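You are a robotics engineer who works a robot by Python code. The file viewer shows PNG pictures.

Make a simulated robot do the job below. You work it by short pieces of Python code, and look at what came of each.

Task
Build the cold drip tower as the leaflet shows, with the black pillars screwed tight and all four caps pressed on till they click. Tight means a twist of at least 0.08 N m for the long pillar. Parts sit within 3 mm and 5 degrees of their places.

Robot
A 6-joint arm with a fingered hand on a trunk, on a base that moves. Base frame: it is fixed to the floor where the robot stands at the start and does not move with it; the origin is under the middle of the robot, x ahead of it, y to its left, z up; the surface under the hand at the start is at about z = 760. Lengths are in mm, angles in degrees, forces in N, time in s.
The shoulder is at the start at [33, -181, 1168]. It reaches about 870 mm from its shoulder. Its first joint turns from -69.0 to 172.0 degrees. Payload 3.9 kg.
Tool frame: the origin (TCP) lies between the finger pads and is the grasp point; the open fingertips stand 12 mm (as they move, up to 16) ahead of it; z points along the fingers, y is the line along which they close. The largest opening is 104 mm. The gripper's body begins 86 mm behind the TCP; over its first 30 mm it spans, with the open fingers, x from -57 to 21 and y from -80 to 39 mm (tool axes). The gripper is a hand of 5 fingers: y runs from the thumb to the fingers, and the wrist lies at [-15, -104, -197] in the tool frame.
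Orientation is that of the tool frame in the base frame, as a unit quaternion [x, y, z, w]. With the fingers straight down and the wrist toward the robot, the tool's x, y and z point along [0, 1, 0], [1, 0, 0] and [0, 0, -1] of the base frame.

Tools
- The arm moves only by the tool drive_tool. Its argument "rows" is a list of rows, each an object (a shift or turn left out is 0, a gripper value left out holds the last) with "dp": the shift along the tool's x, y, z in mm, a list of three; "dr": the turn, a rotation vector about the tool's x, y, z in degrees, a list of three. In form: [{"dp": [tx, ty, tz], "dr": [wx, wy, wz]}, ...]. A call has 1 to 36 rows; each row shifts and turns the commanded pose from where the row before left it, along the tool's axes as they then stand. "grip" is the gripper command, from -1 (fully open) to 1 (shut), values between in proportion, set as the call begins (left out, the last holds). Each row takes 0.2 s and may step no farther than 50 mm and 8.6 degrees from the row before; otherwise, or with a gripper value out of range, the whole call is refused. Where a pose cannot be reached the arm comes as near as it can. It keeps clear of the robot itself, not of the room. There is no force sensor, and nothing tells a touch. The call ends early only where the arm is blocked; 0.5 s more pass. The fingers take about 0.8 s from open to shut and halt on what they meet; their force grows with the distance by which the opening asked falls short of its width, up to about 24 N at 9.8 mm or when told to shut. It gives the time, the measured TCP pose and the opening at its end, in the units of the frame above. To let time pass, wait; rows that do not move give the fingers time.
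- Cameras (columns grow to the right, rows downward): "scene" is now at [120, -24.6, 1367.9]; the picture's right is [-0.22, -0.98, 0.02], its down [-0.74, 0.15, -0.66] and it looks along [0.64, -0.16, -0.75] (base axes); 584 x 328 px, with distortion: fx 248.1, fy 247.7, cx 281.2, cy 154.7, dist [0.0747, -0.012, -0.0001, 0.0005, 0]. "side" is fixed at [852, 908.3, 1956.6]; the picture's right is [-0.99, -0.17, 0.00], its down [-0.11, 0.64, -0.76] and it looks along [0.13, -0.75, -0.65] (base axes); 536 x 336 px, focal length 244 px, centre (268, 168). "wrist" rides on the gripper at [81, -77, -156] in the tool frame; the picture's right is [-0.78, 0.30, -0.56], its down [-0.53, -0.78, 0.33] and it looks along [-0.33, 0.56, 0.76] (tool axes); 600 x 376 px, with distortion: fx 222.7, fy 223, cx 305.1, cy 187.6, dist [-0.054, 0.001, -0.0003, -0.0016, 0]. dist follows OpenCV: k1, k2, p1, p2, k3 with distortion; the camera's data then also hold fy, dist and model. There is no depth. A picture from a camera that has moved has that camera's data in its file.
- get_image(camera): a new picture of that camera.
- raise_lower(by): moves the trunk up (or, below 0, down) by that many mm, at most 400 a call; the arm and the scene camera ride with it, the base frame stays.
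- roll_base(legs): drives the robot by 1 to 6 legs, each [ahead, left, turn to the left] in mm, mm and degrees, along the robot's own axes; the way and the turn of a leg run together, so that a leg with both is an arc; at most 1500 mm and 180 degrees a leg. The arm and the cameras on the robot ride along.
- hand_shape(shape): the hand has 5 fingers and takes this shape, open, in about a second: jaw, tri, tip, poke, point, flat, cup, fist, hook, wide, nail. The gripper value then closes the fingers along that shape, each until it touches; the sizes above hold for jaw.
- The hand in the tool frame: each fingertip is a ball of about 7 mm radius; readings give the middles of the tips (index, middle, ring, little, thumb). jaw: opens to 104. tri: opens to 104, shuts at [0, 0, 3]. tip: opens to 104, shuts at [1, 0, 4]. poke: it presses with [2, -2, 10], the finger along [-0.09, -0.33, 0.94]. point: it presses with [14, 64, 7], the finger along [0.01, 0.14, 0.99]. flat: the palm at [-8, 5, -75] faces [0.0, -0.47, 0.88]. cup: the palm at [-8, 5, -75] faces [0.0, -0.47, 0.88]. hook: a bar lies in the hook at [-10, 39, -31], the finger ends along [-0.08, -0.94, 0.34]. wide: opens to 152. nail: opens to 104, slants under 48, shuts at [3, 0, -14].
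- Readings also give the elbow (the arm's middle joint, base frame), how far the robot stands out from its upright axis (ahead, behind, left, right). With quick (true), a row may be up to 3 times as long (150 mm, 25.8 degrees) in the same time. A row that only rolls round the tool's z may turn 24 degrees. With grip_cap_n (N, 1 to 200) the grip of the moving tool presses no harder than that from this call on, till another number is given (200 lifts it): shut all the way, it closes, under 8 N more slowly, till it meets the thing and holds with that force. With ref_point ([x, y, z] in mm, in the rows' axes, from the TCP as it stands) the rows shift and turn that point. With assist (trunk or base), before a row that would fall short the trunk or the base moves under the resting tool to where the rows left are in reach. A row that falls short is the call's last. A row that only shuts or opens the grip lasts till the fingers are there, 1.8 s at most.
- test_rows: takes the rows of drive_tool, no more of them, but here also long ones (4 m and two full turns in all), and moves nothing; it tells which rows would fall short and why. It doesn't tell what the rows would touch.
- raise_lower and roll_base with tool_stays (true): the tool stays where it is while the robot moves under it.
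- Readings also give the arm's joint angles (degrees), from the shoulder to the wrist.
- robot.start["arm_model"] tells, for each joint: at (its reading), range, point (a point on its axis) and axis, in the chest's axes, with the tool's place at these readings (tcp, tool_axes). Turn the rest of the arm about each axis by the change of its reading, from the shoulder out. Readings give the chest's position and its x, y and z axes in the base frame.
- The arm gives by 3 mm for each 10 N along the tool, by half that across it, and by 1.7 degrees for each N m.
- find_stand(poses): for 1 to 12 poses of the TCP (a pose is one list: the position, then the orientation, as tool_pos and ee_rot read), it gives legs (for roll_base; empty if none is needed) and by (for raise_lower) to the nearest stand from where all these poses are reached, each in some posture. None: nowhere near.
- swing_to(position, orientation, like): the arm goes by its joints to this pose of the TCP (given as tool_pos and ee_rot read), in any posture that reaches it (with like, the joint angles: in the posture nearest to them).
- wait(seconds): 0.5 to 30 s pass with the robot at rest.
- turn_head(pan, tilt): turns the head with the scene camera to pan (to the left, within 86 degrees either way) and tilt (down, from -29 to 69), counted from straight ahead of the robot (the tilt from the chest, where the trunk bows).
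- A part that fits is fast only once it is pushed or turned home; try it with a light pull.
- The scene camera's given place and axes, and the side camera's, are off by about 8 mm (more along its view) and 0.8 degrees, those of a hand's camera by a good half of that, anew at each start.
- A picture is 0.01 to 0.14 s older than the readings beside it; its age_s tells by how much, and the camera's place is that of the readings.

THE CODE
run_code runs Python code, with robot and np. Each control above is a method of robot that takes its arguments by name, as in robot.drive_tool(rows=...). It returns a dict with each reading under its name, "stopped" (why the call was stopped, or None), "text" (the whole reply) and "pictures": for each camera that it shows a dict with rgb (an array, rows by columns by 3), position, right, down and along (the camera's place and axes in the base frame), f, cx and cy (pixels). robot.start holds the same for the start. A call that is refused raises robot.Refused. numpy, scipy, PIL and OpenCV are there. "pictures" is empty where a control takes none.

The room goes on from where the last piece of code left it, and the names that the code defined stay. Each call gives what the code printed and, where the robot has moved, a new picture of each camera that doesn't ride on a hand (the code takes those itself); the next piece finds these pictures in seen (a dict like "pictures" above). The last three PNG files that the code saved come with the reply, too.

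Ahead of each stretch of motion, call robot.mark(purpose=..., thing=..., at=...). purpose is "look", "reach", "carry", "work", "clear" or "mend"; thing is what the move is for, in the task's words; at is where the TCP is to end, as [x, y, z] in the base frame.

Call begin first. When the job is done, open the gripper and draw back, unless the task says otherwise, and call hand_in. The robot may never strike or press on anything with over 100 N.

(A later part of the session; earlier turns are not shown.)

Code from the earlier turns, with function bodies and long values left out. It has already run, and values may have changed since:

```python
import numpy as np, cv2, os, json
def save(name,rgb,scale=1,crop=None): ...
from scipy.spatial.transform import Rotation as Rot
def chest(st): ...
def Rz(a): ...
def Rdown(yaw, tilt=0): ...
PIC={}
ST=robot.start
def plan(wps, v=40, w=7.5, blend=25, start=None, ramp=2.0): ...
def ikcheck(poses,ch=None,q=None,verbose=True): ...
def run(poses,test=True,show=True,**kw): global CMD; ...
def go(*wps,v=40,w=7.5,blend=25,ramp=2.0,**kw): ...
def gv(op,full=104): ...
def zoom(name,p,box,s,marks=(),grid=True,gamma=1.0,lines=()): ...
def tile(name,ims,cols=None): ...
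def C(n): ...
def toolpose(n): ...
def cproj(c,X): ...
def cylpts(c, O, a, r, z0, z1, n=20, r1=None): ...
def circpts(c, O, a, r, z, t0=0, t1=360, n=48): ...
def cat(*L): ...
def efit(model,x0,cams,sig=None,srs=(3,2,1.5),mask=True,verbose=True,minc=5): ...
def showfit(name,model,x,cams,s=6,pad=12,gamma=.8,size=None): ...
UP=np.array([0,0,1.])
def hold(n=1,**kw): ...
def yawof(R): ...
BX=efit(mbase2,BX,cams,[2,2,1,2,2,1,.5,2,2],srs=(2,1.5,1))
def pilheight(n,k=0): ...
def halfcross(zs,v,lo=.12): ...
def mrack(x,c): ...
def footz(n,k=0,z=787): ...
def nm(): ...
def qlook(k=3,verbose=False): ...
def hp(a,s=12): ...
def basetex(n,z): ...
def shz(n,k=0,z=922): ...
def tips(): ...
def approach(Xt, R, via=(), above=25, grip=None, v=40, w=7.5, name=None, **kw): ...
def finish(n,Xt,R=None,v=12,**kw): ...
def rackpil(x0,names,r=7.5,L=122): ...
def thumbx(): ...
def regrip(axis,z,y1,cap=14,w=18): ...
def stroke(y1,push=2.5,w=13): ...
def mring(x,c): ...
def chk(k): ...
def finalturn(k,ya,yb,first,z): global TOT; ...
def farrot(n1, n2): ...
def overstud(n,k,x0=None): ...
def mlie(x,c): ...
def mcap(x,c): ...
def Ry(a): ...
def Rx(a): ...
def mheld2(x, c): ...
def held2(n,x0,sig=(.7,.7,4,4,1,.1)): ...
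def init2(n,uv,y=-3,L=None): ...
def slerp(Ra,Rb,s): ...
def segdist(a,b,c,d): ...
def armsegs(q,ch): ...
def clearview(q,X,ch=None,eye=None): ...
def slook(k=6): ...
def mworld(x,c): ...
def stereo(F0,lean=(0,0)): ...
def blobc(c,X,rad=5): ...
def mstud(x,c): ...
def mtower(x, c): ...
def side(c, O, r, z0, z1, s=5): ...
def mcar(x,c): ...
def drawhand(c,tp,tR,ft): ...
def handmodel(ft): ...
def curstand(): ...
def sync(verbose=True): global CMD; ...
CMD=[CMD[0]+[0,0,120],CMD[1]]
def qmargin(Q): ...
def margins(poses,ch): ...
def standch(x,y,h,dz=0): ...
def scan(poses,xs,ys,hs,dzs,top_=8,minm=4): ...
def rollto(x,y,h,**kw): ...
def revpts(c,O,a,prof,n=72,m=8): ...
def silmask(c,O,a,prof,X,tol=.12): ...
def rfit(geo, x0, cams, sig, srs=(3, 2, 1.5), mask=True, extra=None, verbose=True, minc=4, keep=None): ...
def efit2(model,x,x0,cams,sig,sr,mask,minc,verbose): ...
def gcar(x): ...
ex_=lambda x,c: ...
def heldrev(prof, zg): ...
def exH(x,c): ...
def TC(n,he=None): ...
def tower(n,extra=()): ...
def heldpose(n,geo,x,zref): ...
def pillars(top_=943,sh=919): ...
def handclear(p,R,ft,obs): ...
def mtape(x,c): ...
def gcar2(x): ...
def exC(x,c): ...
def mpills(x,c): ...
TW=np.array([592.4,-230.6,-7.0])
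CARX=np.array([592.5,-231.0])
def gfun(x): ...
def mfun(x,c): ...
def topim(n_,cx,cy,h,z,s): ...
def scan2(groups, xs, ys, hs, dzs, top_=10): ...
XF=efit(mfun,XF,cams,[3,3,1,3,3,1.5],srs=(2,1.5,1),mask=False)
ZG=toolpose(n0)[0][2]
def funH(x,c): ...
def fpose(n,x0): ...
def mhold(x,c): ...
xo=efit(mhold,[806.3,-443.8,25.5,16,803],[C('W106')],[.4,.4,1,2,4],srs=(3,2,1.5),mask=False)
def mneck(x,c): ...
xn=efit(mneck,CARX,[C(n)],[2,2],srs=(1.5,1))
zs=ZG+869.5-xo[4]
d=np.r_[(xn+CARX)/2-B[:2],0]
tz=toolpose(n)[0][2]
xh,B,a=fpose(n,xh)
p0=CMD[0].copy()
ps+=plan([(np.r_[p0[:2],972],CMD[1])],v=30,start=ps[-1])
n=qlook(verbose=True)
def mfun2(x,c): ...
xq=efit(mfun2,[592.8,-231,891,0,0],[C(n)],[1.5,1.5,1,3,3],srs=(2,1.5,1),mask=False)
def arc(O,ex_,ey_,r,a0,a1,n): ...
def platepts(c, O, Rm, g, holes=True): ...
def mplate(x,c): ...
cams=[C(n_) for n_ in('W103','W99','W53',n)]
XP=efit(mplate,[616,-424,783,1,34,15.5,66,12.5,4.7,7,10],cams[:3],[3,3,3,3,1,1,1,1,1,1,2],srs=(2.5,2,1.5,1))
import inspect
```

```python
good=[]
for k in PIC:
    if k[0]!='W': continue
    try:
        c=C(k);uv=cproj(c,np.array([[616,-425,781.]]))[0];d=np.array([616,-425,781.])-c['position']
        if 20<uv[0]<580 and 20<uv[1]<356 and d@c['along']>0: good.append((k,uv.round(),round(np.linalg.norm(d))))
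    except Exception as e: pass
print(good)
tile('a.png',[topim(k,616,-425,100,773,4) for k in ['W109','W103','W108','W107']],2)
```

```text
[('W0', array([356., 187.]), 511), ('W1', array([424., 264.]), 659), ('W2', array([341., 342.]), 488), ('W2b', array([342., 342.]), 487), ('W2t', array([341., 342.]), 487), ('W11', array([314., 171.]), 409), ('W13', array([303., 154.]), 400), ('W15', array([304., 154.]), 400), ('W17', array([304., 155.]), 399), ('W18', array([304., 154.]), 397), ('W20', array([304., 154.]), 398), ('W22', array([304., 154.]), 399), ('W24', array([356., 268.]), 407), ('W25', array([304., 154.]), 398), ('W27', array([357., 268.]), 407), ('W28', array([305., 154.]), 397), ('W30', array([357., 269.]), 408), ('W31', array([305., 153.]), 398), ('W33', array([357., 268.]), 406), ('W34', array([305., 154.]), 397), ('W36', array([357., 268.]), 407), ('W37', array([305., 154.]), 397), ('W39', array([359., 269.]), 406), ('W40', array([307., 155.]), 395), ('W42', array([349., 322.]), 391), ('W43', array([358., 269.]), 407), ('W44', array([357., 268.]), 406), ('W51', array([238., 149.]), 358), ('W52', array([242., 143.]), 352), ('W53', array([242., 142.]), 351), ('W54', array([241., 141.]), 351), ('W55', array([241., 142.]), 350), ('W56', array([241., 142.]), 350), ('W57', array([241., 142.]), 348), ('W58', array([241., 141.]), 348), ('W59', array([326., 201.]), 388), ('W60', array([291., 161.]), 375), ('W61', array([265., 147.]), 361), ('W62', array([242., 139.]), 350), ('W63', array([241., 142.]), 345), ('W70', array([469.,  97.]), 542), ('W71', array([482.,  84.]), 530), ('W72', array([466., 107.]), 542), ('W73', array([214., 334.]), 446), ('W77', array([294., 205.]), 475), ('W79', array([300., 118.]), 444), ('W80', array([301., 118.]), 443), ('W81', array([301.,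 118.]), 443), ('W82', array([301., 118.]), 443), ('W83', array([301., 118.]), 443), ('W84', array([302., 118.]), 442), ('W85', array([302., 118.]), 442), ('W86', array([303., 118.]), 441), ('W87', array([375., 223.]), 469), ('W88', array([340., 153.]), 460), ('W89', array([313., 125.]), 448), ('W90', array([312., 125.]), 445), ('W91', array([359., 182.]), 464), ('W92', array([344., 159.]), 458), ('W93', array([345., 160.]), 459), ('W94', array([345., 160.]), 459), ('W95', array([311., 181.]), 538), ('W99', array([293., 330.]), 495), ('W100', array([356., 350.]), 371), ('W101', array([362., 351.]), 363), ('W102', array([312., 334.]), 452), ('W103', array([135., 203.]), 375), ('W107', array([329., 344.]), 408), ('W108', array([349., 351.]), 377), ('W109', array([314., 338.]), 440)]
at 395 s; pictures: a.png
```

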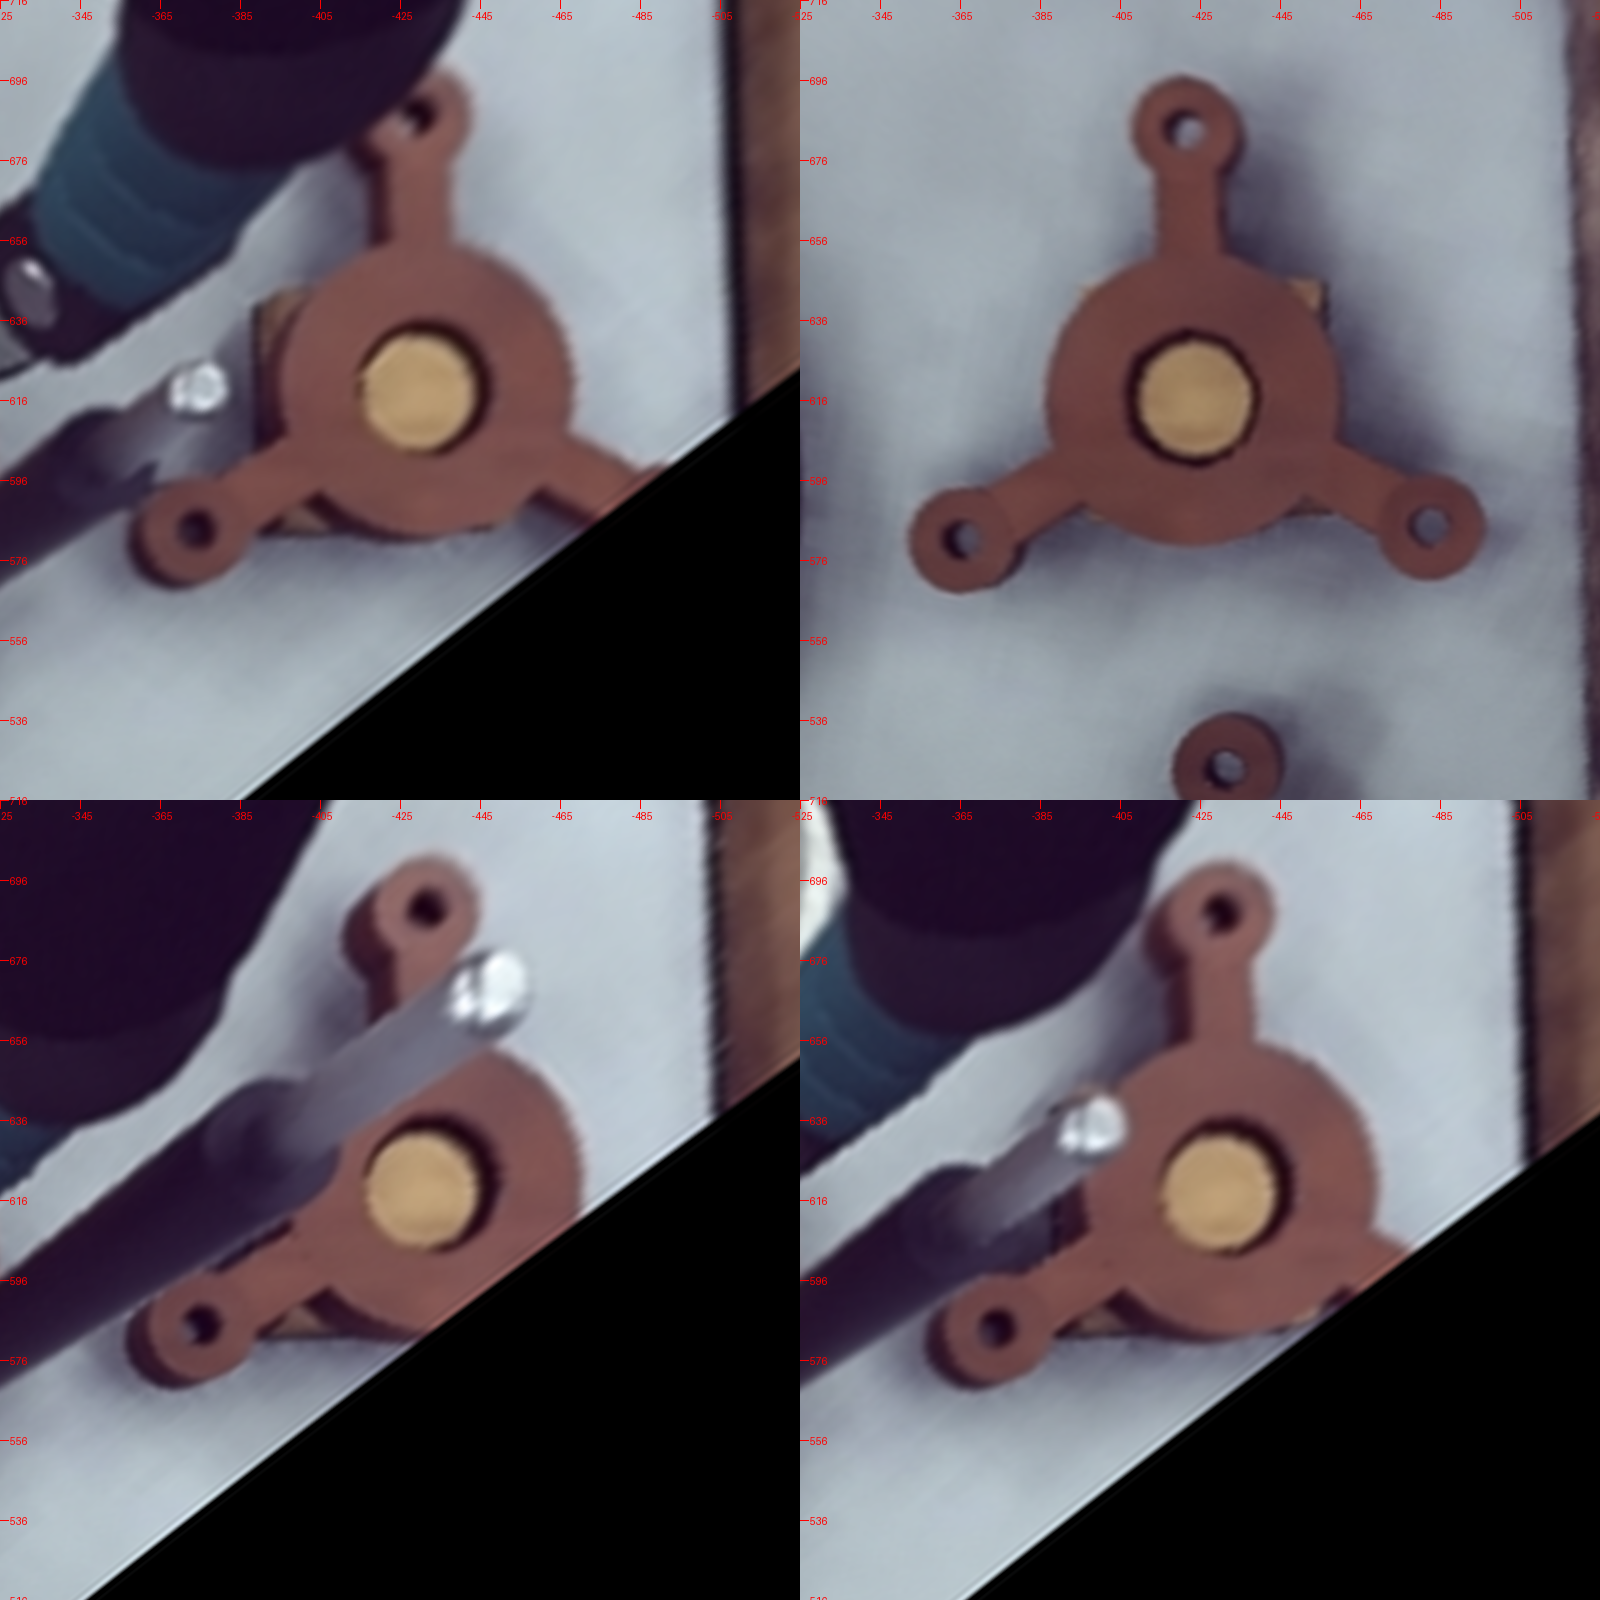

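```python
ch=chest(ST)
for nm_,p in [('pickA',[616,-425,781]),('aboveA',[616,-425,980]),('place',[592.4,-230.6,927]),('aboveT',[592.4,-230.6,975]),('beaker',[803,-342,860])]:
    ys=[-91,-82.5,-43,-34.5,0,29,37.5,60,77,85.5]
    m,Q=margins([(p,Rdown(y)) for y in ys],ch);print(nm_,dict(zip(ys,np.round(m))))
# block height
tile('a.png',[side(C(k),(616,-425),70,750,800,8) for k in ['W108','W101','W100','W109']],1)
```

```text
pickA {-91: np.float64(11.0), -82.5: np.float64(15.0), -43: np.float64(34.0), -34.5: np.float64(38.0), 0: np.float64(47.0), 29: np.float64(49.0), 37.5: np.float64(51.0), 60: np.float64(60.0), 77: np.float64(46.0), 85.5: np.float64(38.0)}
aboveA {-91: np.float64(-1.0), -82.5: np.float64(-1.0), -43: np.float64(3.0), -34.5: np.float64(10.0), 0: np.float64(-1.0), 29: np.float64(-1.0), 37.5: np.float64(-1.0), 60: np.float64(-1.0), 77: np.float64(43.0), 85.5: np.float64(41.0)}
place {-91: np.float64(-1.0), -82.5: np.float64(-1.0), -43: np.float64(11.0), -34.5: np.float64(13.0), 0: np.float64(19.0), 29: np.float64(25.0), 37.5: np.float64(27.0), 60: np.float64(29.0), 77: np.float64(25.0), 85.5: np.float64(21.0)}
aboveT {-91: np.float64(-1.0), -82.5: np.float64(-1.0), -43: np.float64(5.0), -34.5: np.float64(7.0), 0: np.float64(12.0), 29: np.float64(17.0), 37.5: np.float64(19.0), 60: np.float64(24.0), 77: np.float64(21.0), 85.5: np.float64(18.0)}
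beaker {-91: np.float64(-1.0), -82.5: np.float64(-1.0), -43: np.float64(25.0), -34.5: np.float64(34.0), 0: np.float64(48.0), 29: np.float64(41.0), 37.5: np.float64(33.0), 60: np.float64(-1.0), 77: np.float64(-1.0), 85.5: np.float64(-1.0)}
at 395 s; pictures: a.png
```

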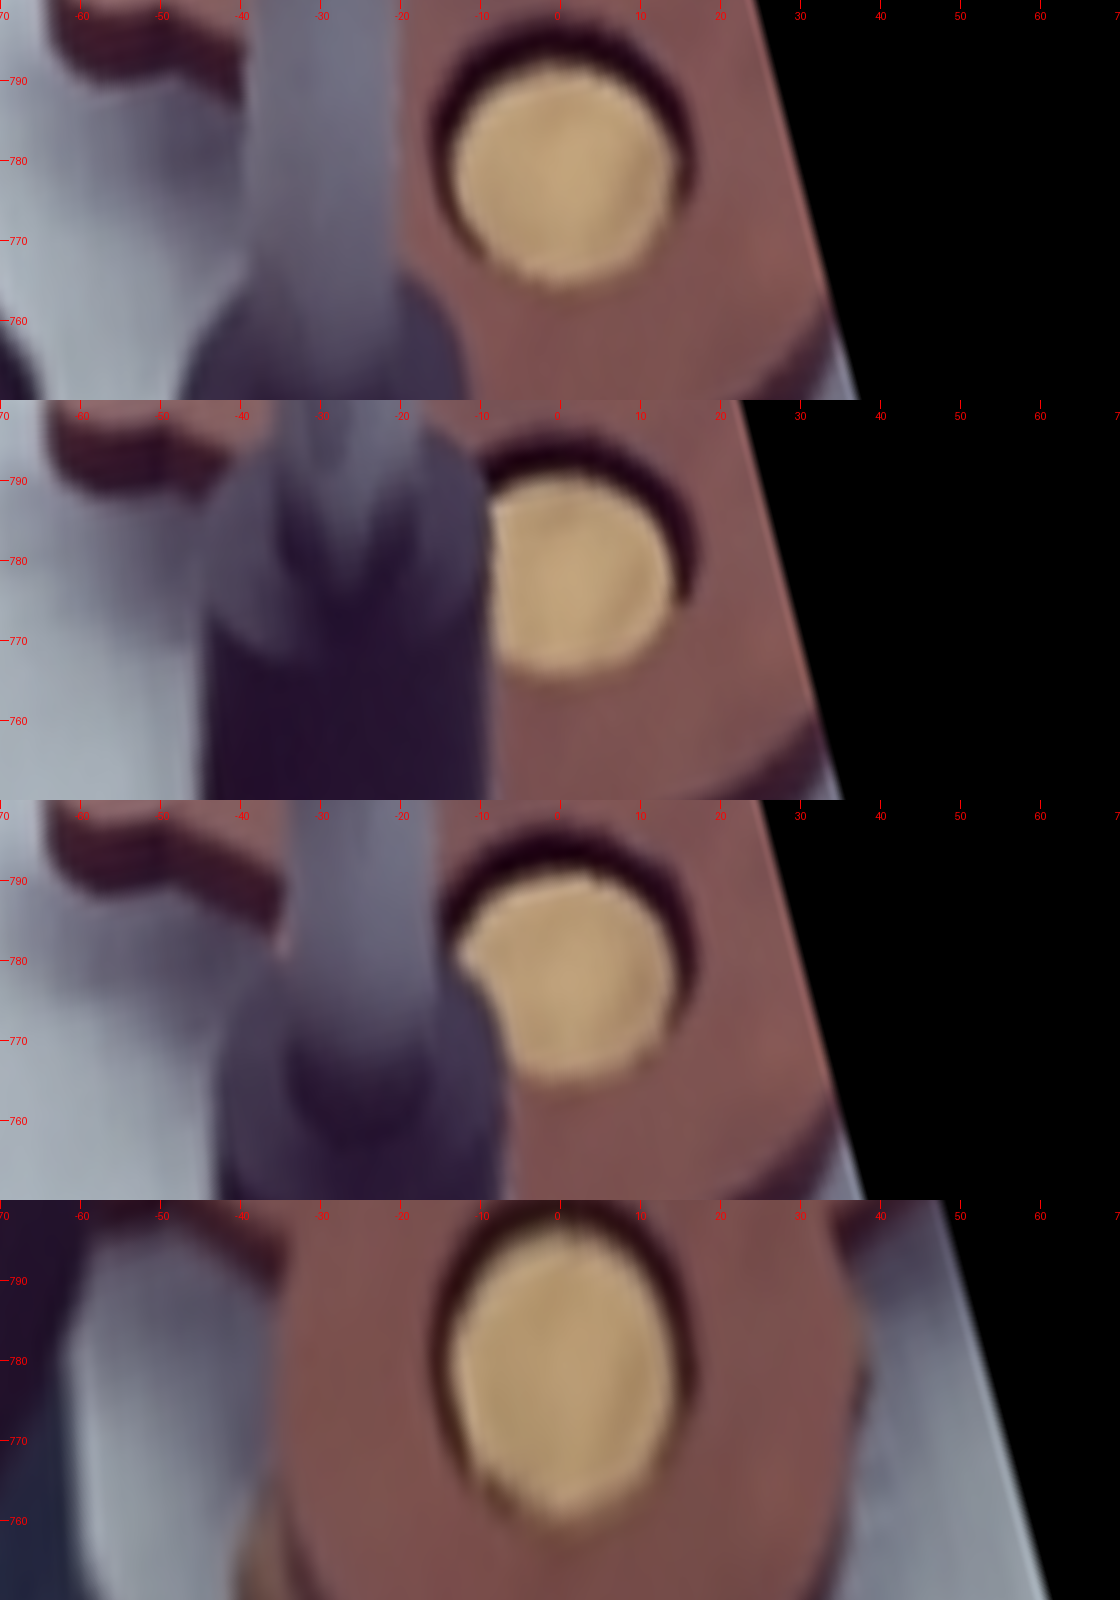

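```python
psiA=XP[3]+84
Xt=np.array([XP[0],XP[1],781.0])
ftopen=[[8.2,52,3.3],[-8,51,4.2],[-24.3,-7,-56.4],[-35.5,-8,-61.3],[.2,-52.5,2.3]]
via=[([604,-330,975],Rdown(55)),([614,-415,915],Rdown(80))]
ps=plan(via+[(Xt+[0,0,30],Rdown(psiA))],v=40,w=7.5,blend=30)
print(len(ps),ikcheck(ps),[round(handclear(p,R,ftopen,pillars(945))[0]) for p,R in ps])
robot.mark(purpose='reach',thing='first three-armed plate',at=Xt.round(1).tolist())
run(ps,grip=gv(88))
n=qlook(verbose=True);print(n,tips())
XP2=efit(mplate,XP,[C(n)],[2,2,2,2,.3,.3,.3,.3,.3,.3,.3])
showfit('a.png',mplate,XP2,[C(n)],size=1200)
save('b.png',PIC[n]['rgb'],2)
```

```text
ik worst 0.05 margin 19.1 end [ 11.  53.  74.  87. -77. -72.]
12 (np.float64(0.047456061573644355), np.float64(19.099692500974484)) [20, 17, 24, 36, 50, 63, 69, 78, 83, 84, 86, 88]
t 397.3 stop None pos [614.5, -424.3, 808.3] err [-1.46  1.05 -2.7 ] rot err [-0.11  0.12 -0.26] open 89.0 j [10.4, 52.7, 0.0, 75.6, 86.3, -76.5, -71.0]
W110: 108 lm, corr [-0.37  0.75 -0.89 -0.07  0.06 -0.07] med 0.12 tool [ 616.01 -425.17  809.09] vs cmd [ 0.05  0.18 -1.91] [-0.11  0.18 -0.21]
W110 [[9.2, 51.0, 3.8], [-9.3, 51.2, 4.1], [0.7, -51.5, 3.2]]
fit [ 615.83 -425.18  782.14    1.5    36.1    14.15   65.93   12.97    4.86    7.75    8.62] sd [0.33 0.26 0.68 0.05 0.16 0.18 0.24 0.08 0.07 0.09 0.23] n [89] med 0.1
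at 397 s; pictures: scene, side, a.png, b.png
```

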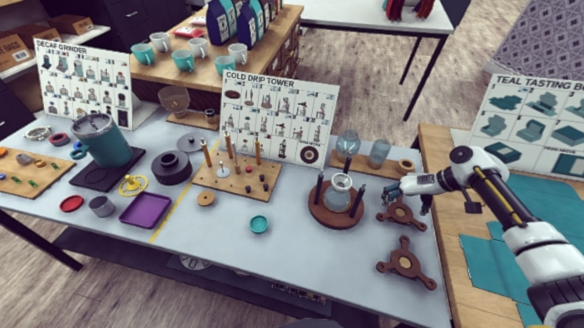

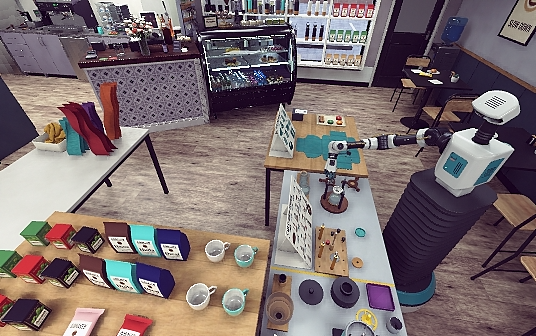

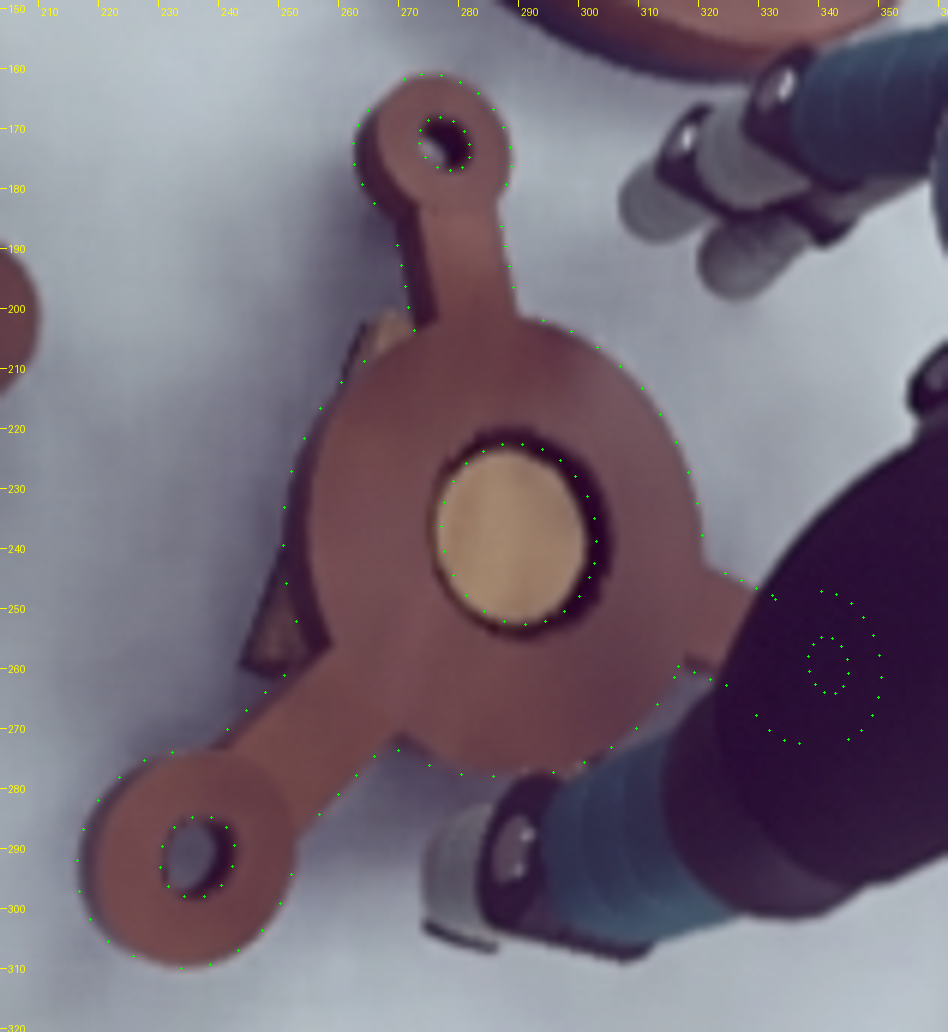

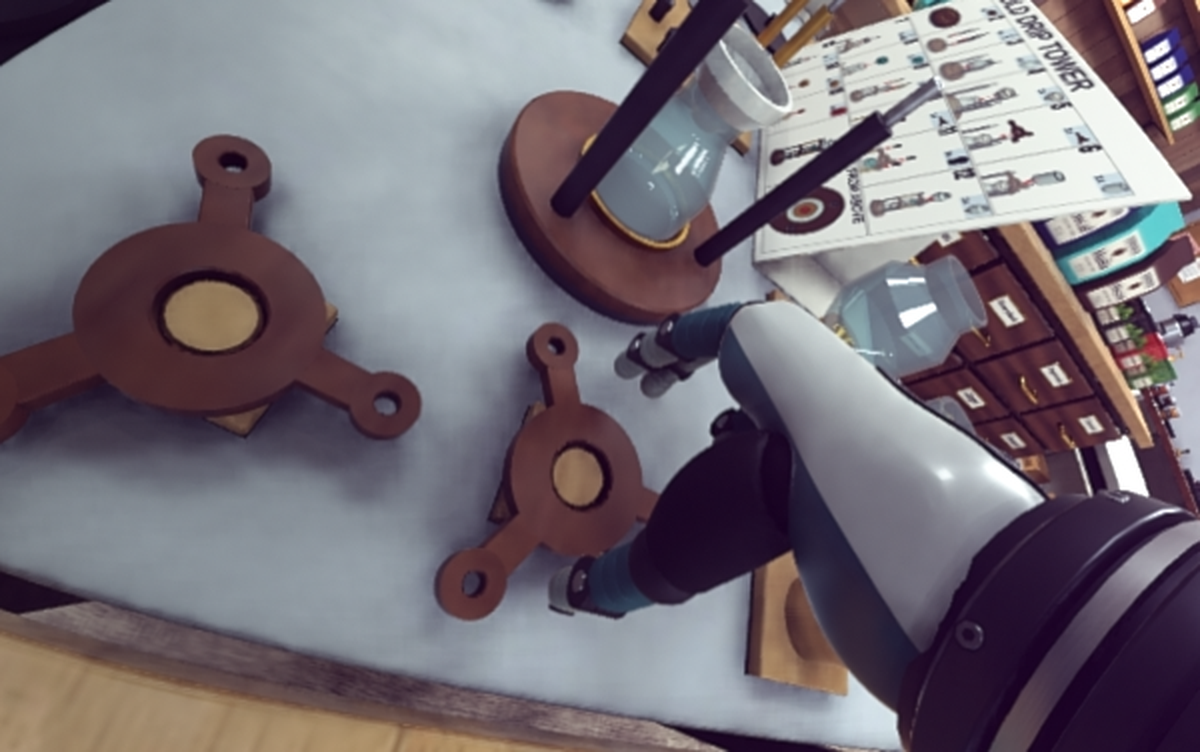

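```python
x0=XP2.copy();x0[5]=16.2
XA=efit(mplate,x0,[C('W110'),C('W103'),C('W109')],[2,2,2,2,1,1,1,1,.5,.5,1],srs=(1.5,1.2,1.))
x0=XA.copy();x0[:4]=[460,-427,782,-3]
XB=efit(mplate,x0,[C('W110'),C('W103')],[4,4,2,3,1,1,1,1,.5,.5,1],srs=(4,2,1.5,1.))
showfit('a.png',mplate,XB,[C('W110'),C('W103')],size=900)
tile('b.png',[topim('W110',616,-425,50,782,8),topim('W110',460,-427,50,782,8)],2)
```

```text
fit [ 615.84 -425.21  782.57    1.54   35.85   15.88   65.87   12.83    4.67    7.55    9.67] sd [0.04 0.04 0.11 0.03 0.07 0.09 0.05 0.05 0.05 0.07 0.23] n [89, 159, 93] med 0.15
fit [ 458.42 -429.41  780.7    -2.76   35.81   15.64   66.53   13.35    4.56    6.82    5.31] sd [0.2  0.18 0.51 0.04 0.11 0.08 0.17 0.07 0.06 0.07 0.31] n [125, 43] med 0.33
at 397 s; pictures: a.png, b.png
```

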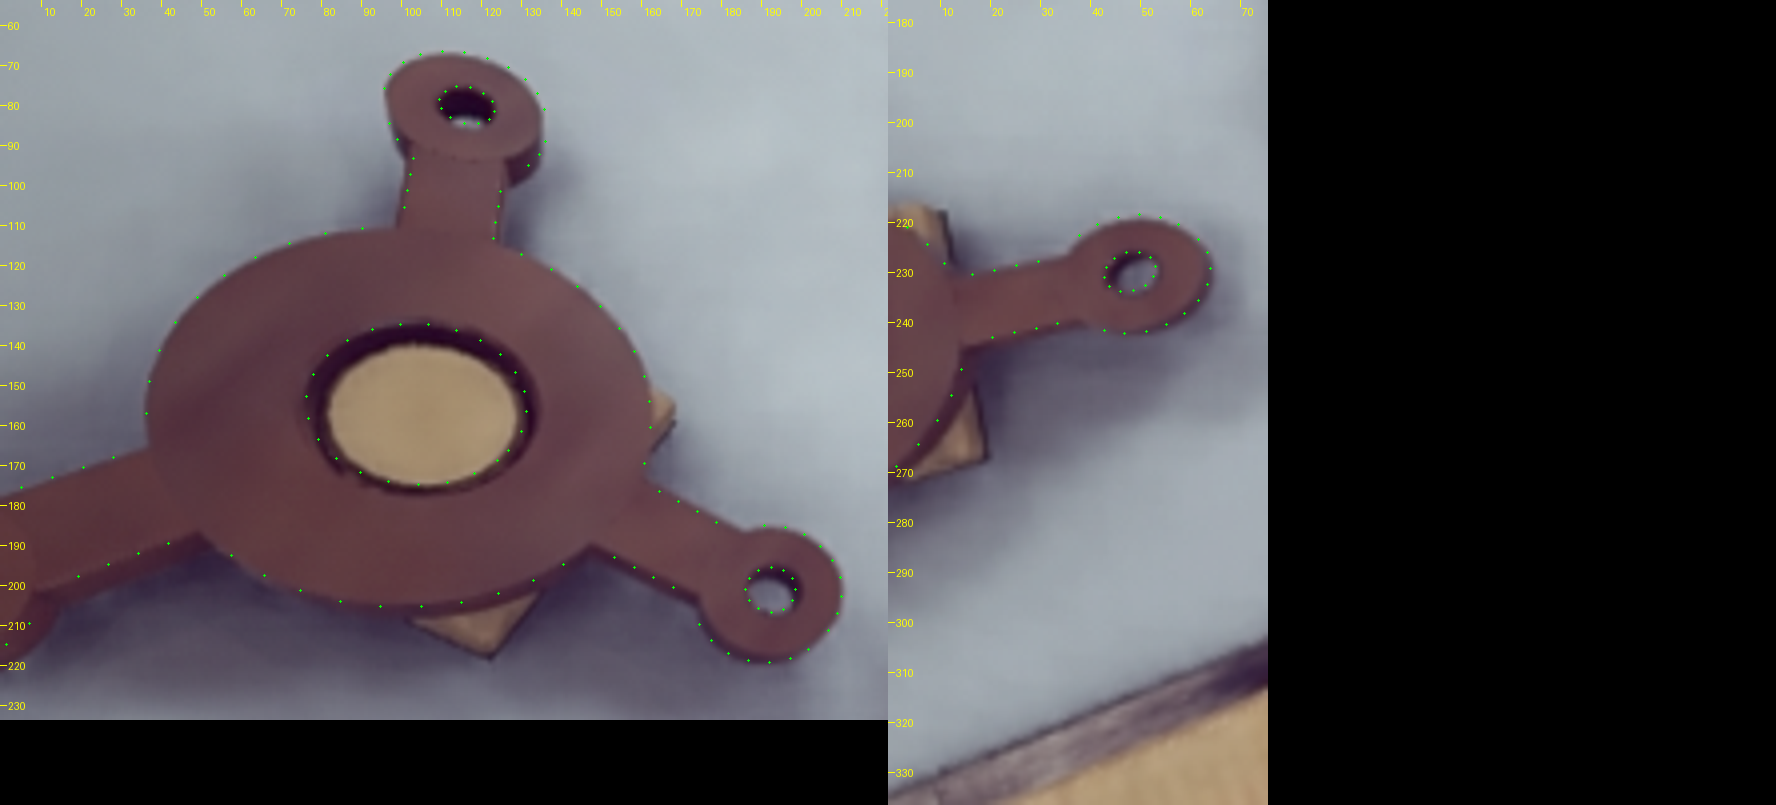

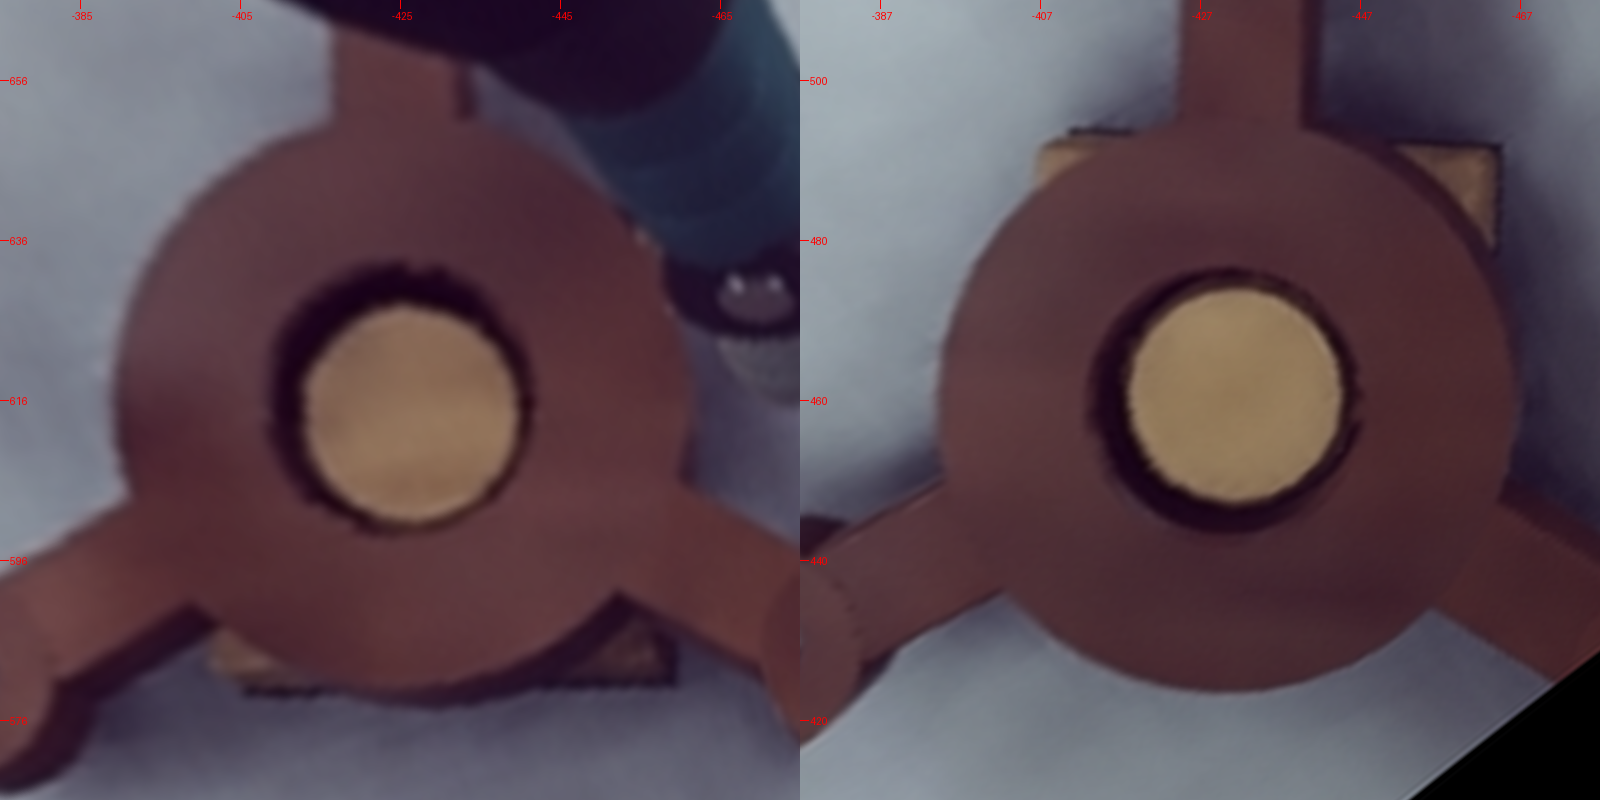

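```python
finish(n,[615.84,-425.2,782.0],R=Rdown(85.5),v=14)
hold(1,grip=1,grip_cap_n=12)
print(tips())
n=qlook(verbose=True)
def mplate6(x,c): return platepts(c,x[:3],Rot.from_rotvec(np.radians([x[4],x[5],0])).as_matrix()@Rz(x[3]),GP)
GP=np.array([35.95,15.9,65.9,12.9,4.6,7.7,8.8])
X6=efit(mplate6,[615.84,-425.2,782.3,1.5,0,0],[C(n)],[2,2,2,2,2,2],srs=(2.5,1.5,1.))
showfit('a.png',mplate6,X6,[C(n)],size=1100)
```

```text
t 398.4 stop None pos [615.9, -425.8, 783.7] err [ 0.11 -0.42 -0.21] rot err [0.   0.06 0.16] open 89.0 j [11.9, 49.7, 0.0, 71.1, 84.1, -76.3, -75.3]
t 400.0 stop None pos [616.0, -426.0, 783.6] err [ 0.21 -0.62 -0.31] rot err [0.   0.06 0.16] open 65.0 j [11.8, 49.7, 0.0, 71.2, 84.0, -76.3, -75.3]
[[8.8, 39.0, 4.4], [-9.0, 39.3, 2.3], [1.0, -40.4, 2.8]]
W111: 106 lm, corr [ 0.51  0.41 -0.16 -0.02 -0.05 -0.09] med 0.14 tool [ 615.17 -426.04  784.31] vs cmd [-0.62 -0.66  0.41] [-0.12 -0.07  0.04]
fit [ 615.55 -425.71  782.47    1.84    0.27    0.46] sd [0.13 0.09 0.47 0.12 0.29 0.63] n [76] med 0.14
at 400 s; pictures: scene, side, a.png
```

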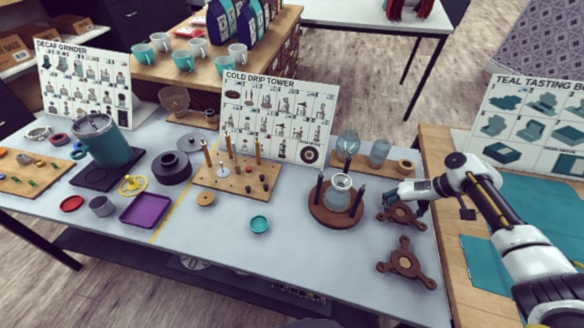

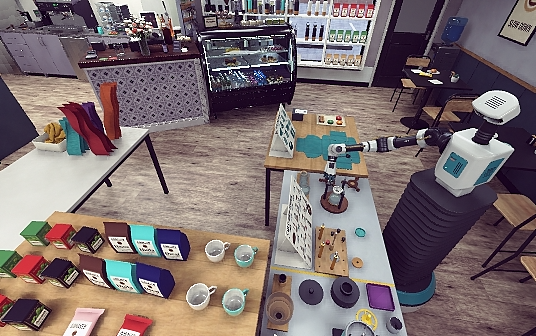

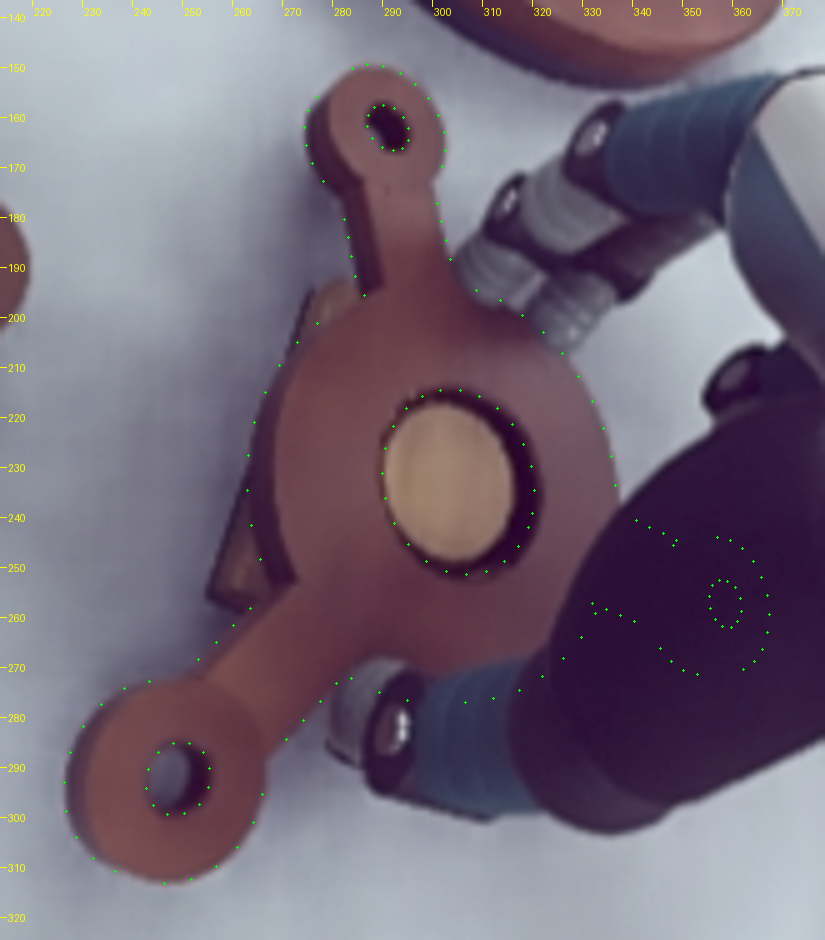

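```python
robot.mark(purpose='reach',thing='first three-armed plate',at=[615.7,-425.5,781.0])
hold(1,grip=gv(78))
go((CMD[0]+[.4,.4,-3.5],CMD[1]),v=8)
hold(1,grip=1,grip_cap_n=12)
print(tips())
n=qlook(verbose=True)
X6=efit(mplate6,X6,[C(n)],[2,2,2,2,2,2],srs=(2.5,1.5,1.))
showfit('a.png',mplate6,X6,[C(n)],size=1100)
```

```text
t 401.0 stop None pos [615.9, -425.8, 783.7] err [ 0.11 -0.42 -0.21] rot err [0.   0.06 0.16] open 78.3 j [11.8, 49.7, 0.0, 71.2, 84.0, -76.3, -75.3]
t 401.7 stop None pos [615.9, -425.2, 781.1] err [-0.29 -0.22  0.69] rot err [0.   0.06 0.16] open 78.3 j [12.4, 49.1, 0.0, 70.2, 83.5, -76.4, -75.9]
t 402.9 stop None pos [615.8, -425.2, 781.1] err [-0.39 -0.22  0.69] rot err [0.   0.06 0.16] open 64.7 j [12.4, 49.1, 0.0, 70.3, 83.5, -76.4, -75.9]
[[9.4, 39.9, 3.3], [-9.3, 40.1, 3.9], [-0.2, -40.3, 3.9]]
W112: 101 lm, corr [-0.05  0.77  0.72  0.05 -0.05 -0.02] med 0.14 tool [ 616.36 -425.42  780.64] vs cmd [ 0.17 -0.45  0.24] [-0.08 -0.14  0.07]
fit [ 616.32 -424.72  781.97    1.81   -0.16    0.97] sd [0.13 0.09 0.45 0.12 0.29 0.61] n [75] med 0.16
at 403 s; pictures: scene, side, a.png
```

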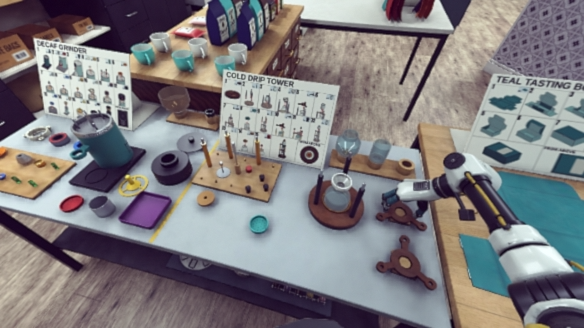

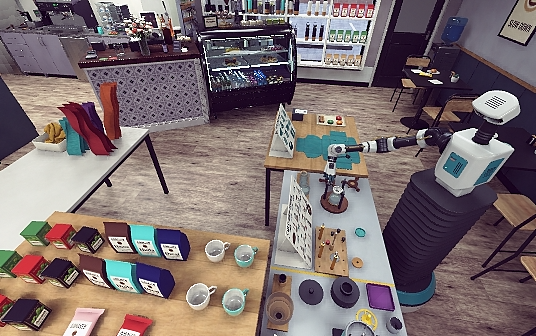

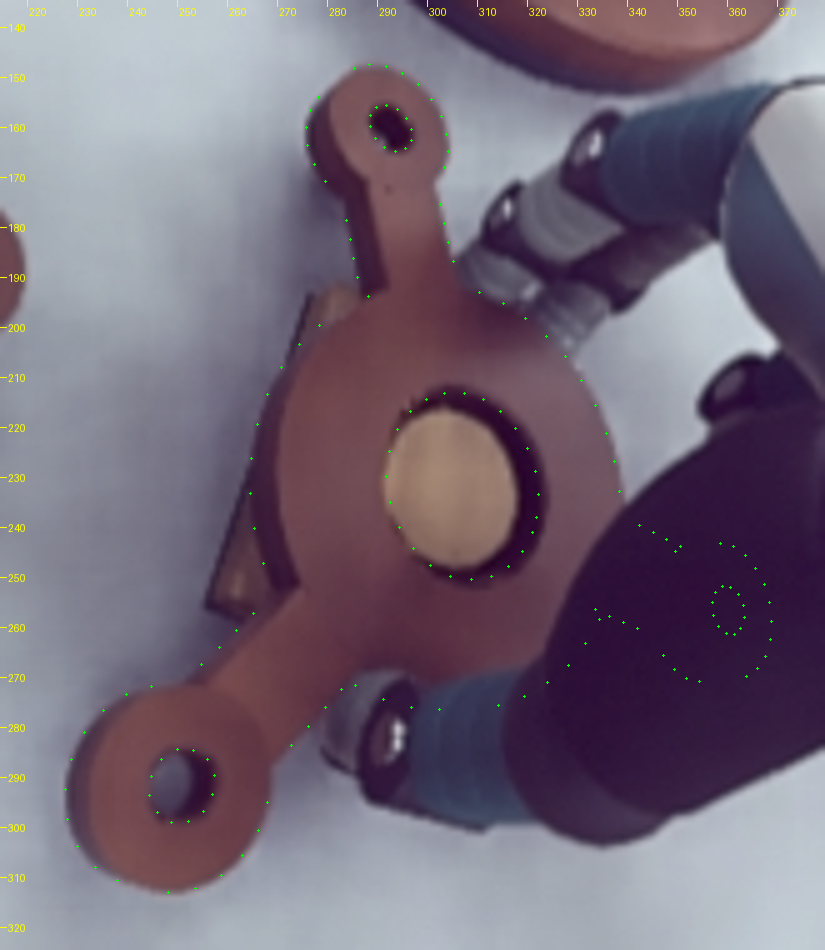

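```python
tp,tR=toolpose(n);off=tR.T@(X6[:3]-tp);dpsi=yawof(tR)-X6[3];print(off,dpsi)
Rp=Rdown(TW[2]+dpsi)
Xh=np.array([TW[0],TW[1],965.])-Rp@off*[1,1,0]
robot.mark(purpose='carry',thing='first three-armed plate',at=[592.4,-230.6,926.5])
p0=CMD[0].copy()
ps=plan([(p0+[0,0,22],CMD[1])],v=8,ramp=1)[:-1]
ps+=plan([(p0+[0,0,150],Rdown(83)),([610,-380,978],Rdown(80)),([596,-270,978],Rp),(Xh,Rp)],v=32,blend=25,start=ps[-1])
ikcheck(ps);print(np.array([p for p,_ in ps]).round())
run(ps);assert ST['opening']>55
n=qlook(verbose=True);print(tips())
def heldplate(n,x0=None):
    tp,tR=toolpose(n)
    if x0 is None: x0=np.r_[tp+tR@off,yawof(tR)-dpsi,0,0]
    return efit(mplate6,x0,[C(n)],[1.5,1.5,1.5,2,2,2],srs=(2.5,1.5,1.))
X6=heldplate(n)
showfit('a.png',mplate6,X6,[C(n)],size=1100)
save('b.png',PIC[n]['rgb'],2)
```

```text
[ 0.08  0.7  -1.32] 83.96978774679175
ik worst 0.04 margin 21.8 end [ 23.  37. 109.  63. -93. -27.]
[[ 616. -425.  785.]
 [ 616. -425.  791.]
 [ 616. -425.  798.]
 [ 616. -425.  810.]
 [ 616. -425.  834.]
 [ 616. -425.  864.]
 [ 616. -425.  895.]
 [ 616. -422.  925.]
 [ 614. -406.  950.]
 [ 611. -384.  970.]
 [ 607. -356.  978.]
 [ 603. -326.  978.]
 [ 599. -296.  978.]
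 [ 596. -266.  975.]
 [ 593. -243.  969.]
 [ 592. -231.  965.]]
t 406.7 stop None pos [593.6, -232.2, 965.6] err [ 1.28 -0.9   0.6 ] rot err [ 0.11 -0.01 -0.18] open 64.6 j [22.8, 36.9, 0.0, 109.2, 62.8, -93.4, -26.2]
W113: 76 lm, corr [-0.21  0.65 -0.46 -0.05  0.   -0.01] med 0.09 tool [ 593.77 -232.02  965.95] vs cmd [ 1.45 -0.72  0.95] [ 0.08 -0.02  0.05]
[[10.0, 38.6, 4.7], [-9.3, 39.6, 3.5], [-0.2, -40.3, 3.9]]
fit [ 594.12 -231.8   967.28   -6.53    0.12    1.19] sd [0.14 0.09 0.46 0.13 0.32 0.59] n [73] med 0.17
at 407 s; pictures: scene, side, a.png, b.png
```

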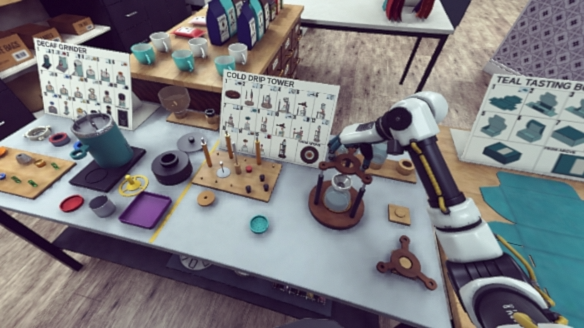

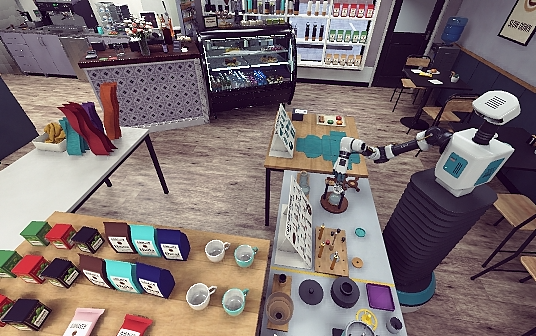

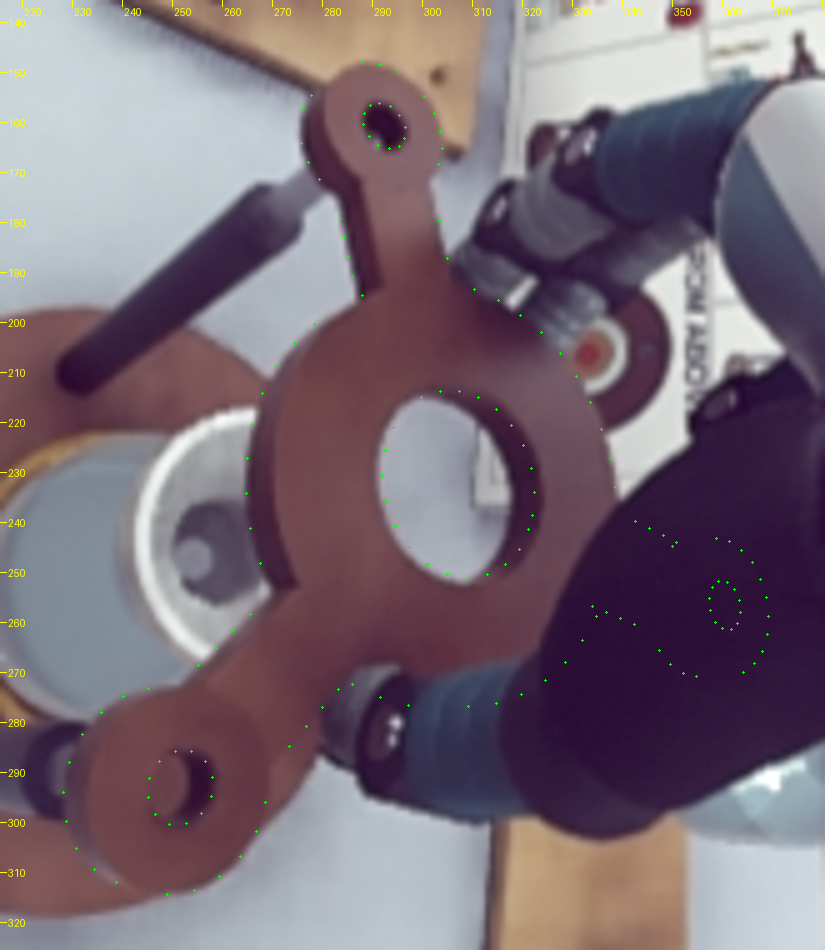

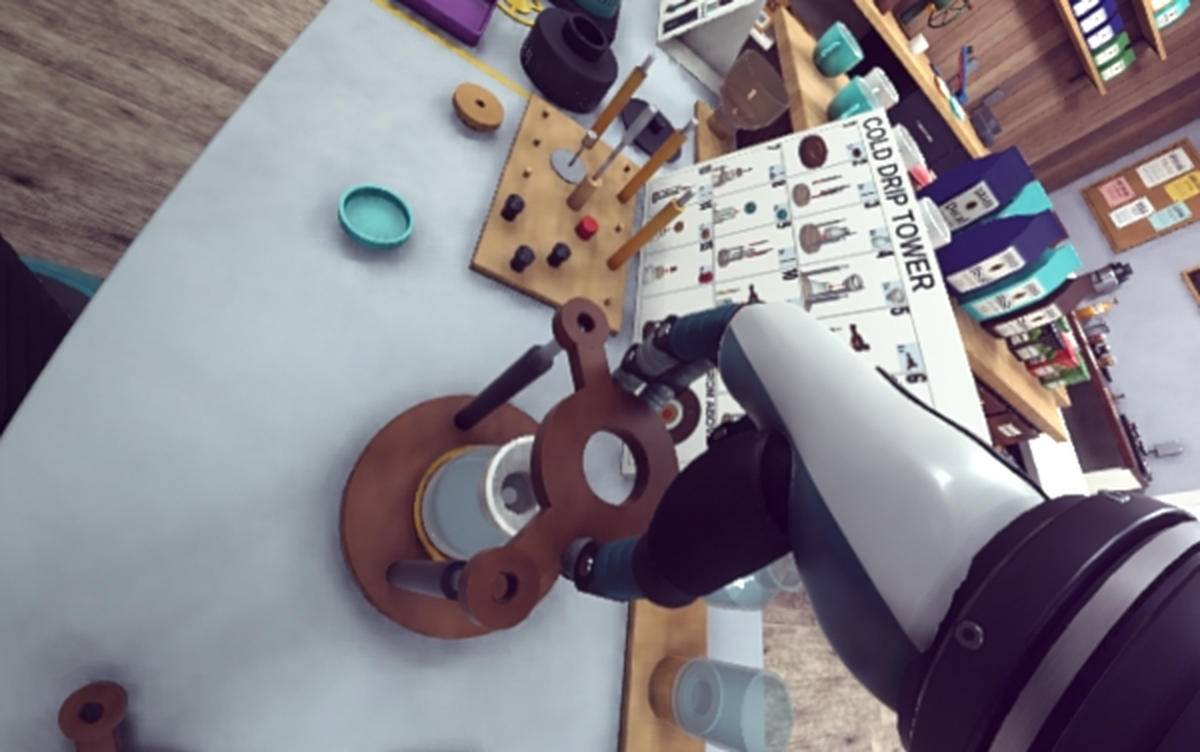

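```python
def pinfit(xy,names,zs=919,r=7.5,rp=3.85,L=24,body=60,verbose=True):
    def m(x,c):
        O=np.array([x[0],x[1],x[2]]);a=np.array([0,0,1.])
        return cat(cylpts(c,O,a,r,-body,-4,14),cylpts(c,O,a,rp,7,L-4,6))
    return efit(m,[xy[0],xy[1],zs],[C(k) for k in names],[2,2,.01],srs=(2.5,1.5,1.),verbose=verbose),m
PP=[]
for j,names in enumerate([['W109','W110','W112','W103'],['W109','W113','W103'],['W109','W110','W112','W103']]):
    a=np.radians(TW[2]+120*j);xy=TW[:2]+65.9*np.array([np.cos(a),np.sin(a)]);print(xy)
    x,m=pinfit(xy,names);PP.append(x[:2])
PP=np.array(PP);cc=PP.mean(0);print(cc,np.linalg.norm(PP-cc,axis=1),np.degrees(np.arctan2(*(PP-cc).T[::-1])))
tp,tR=toolpose(n);print('plate by in-hand offset',tp+tR@off,yawof(tR)-dpsi)
for k in ['W112','W113']:
    tp_,tR_=toolpose(k);x=efit(mplate6,np.r_[tp_+tR_@off,yawof(tR_)-dpsi,0,0],[C(k)],[1.5,1.5,.3,2,.1,.1],srs=(2.5,1.5,1.));print(tR_.T@(x[:3]-tp_),yawof(tR_)-x[3])
tw=tower(n)
```

```text
[ 657.81 -238.63]
fit [ 658.33 -239.38  919.  ] sd [0.08 0.16 0.01] n [4, 39, 36, 29] med 0.15
[ 566.65 -169.94]
fit [ 567.78 -170.75  919.  ] sd [0.1  0.09 0.01] n [39, 38, 0] med 0.15
[ 552.74 -283.23]
fit [ 553.36 -284.49  919.  ] sd [0.03 0.14 0.01] n [12, 25, 13, 37] med 0.18
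[ 593.15 -231.54] [65.64 65.87 66.24] [  -6.86  112.66 -126.93]
plate by in-hand offset [ 593.85 -231.32  967.27] -6.954539053831098
fit [ 616.33 -424.68  782.25    1.87    0.01    0.04] sd [0.07 0.07 0.15 0.06 0.09 0.1 ] n [75] med 0.16
[ 0.08  0.74 -1.61] 83.9134648006937
fit [ 594.12 -231.78  967.7    -6.52    0.05    0.04] sd [0.08 0.08 0.16 0.07 0.09 0.1 ] n [73] med 0.2
[-0.29  0.31 -1.75] 83.53701440675887
fit [ 593.7  -230.68   -7.09] sd [0.09 0.08 0.1 ] n [130] med 0.22
at 407 s; pictures: none, as the robot has not moved
```

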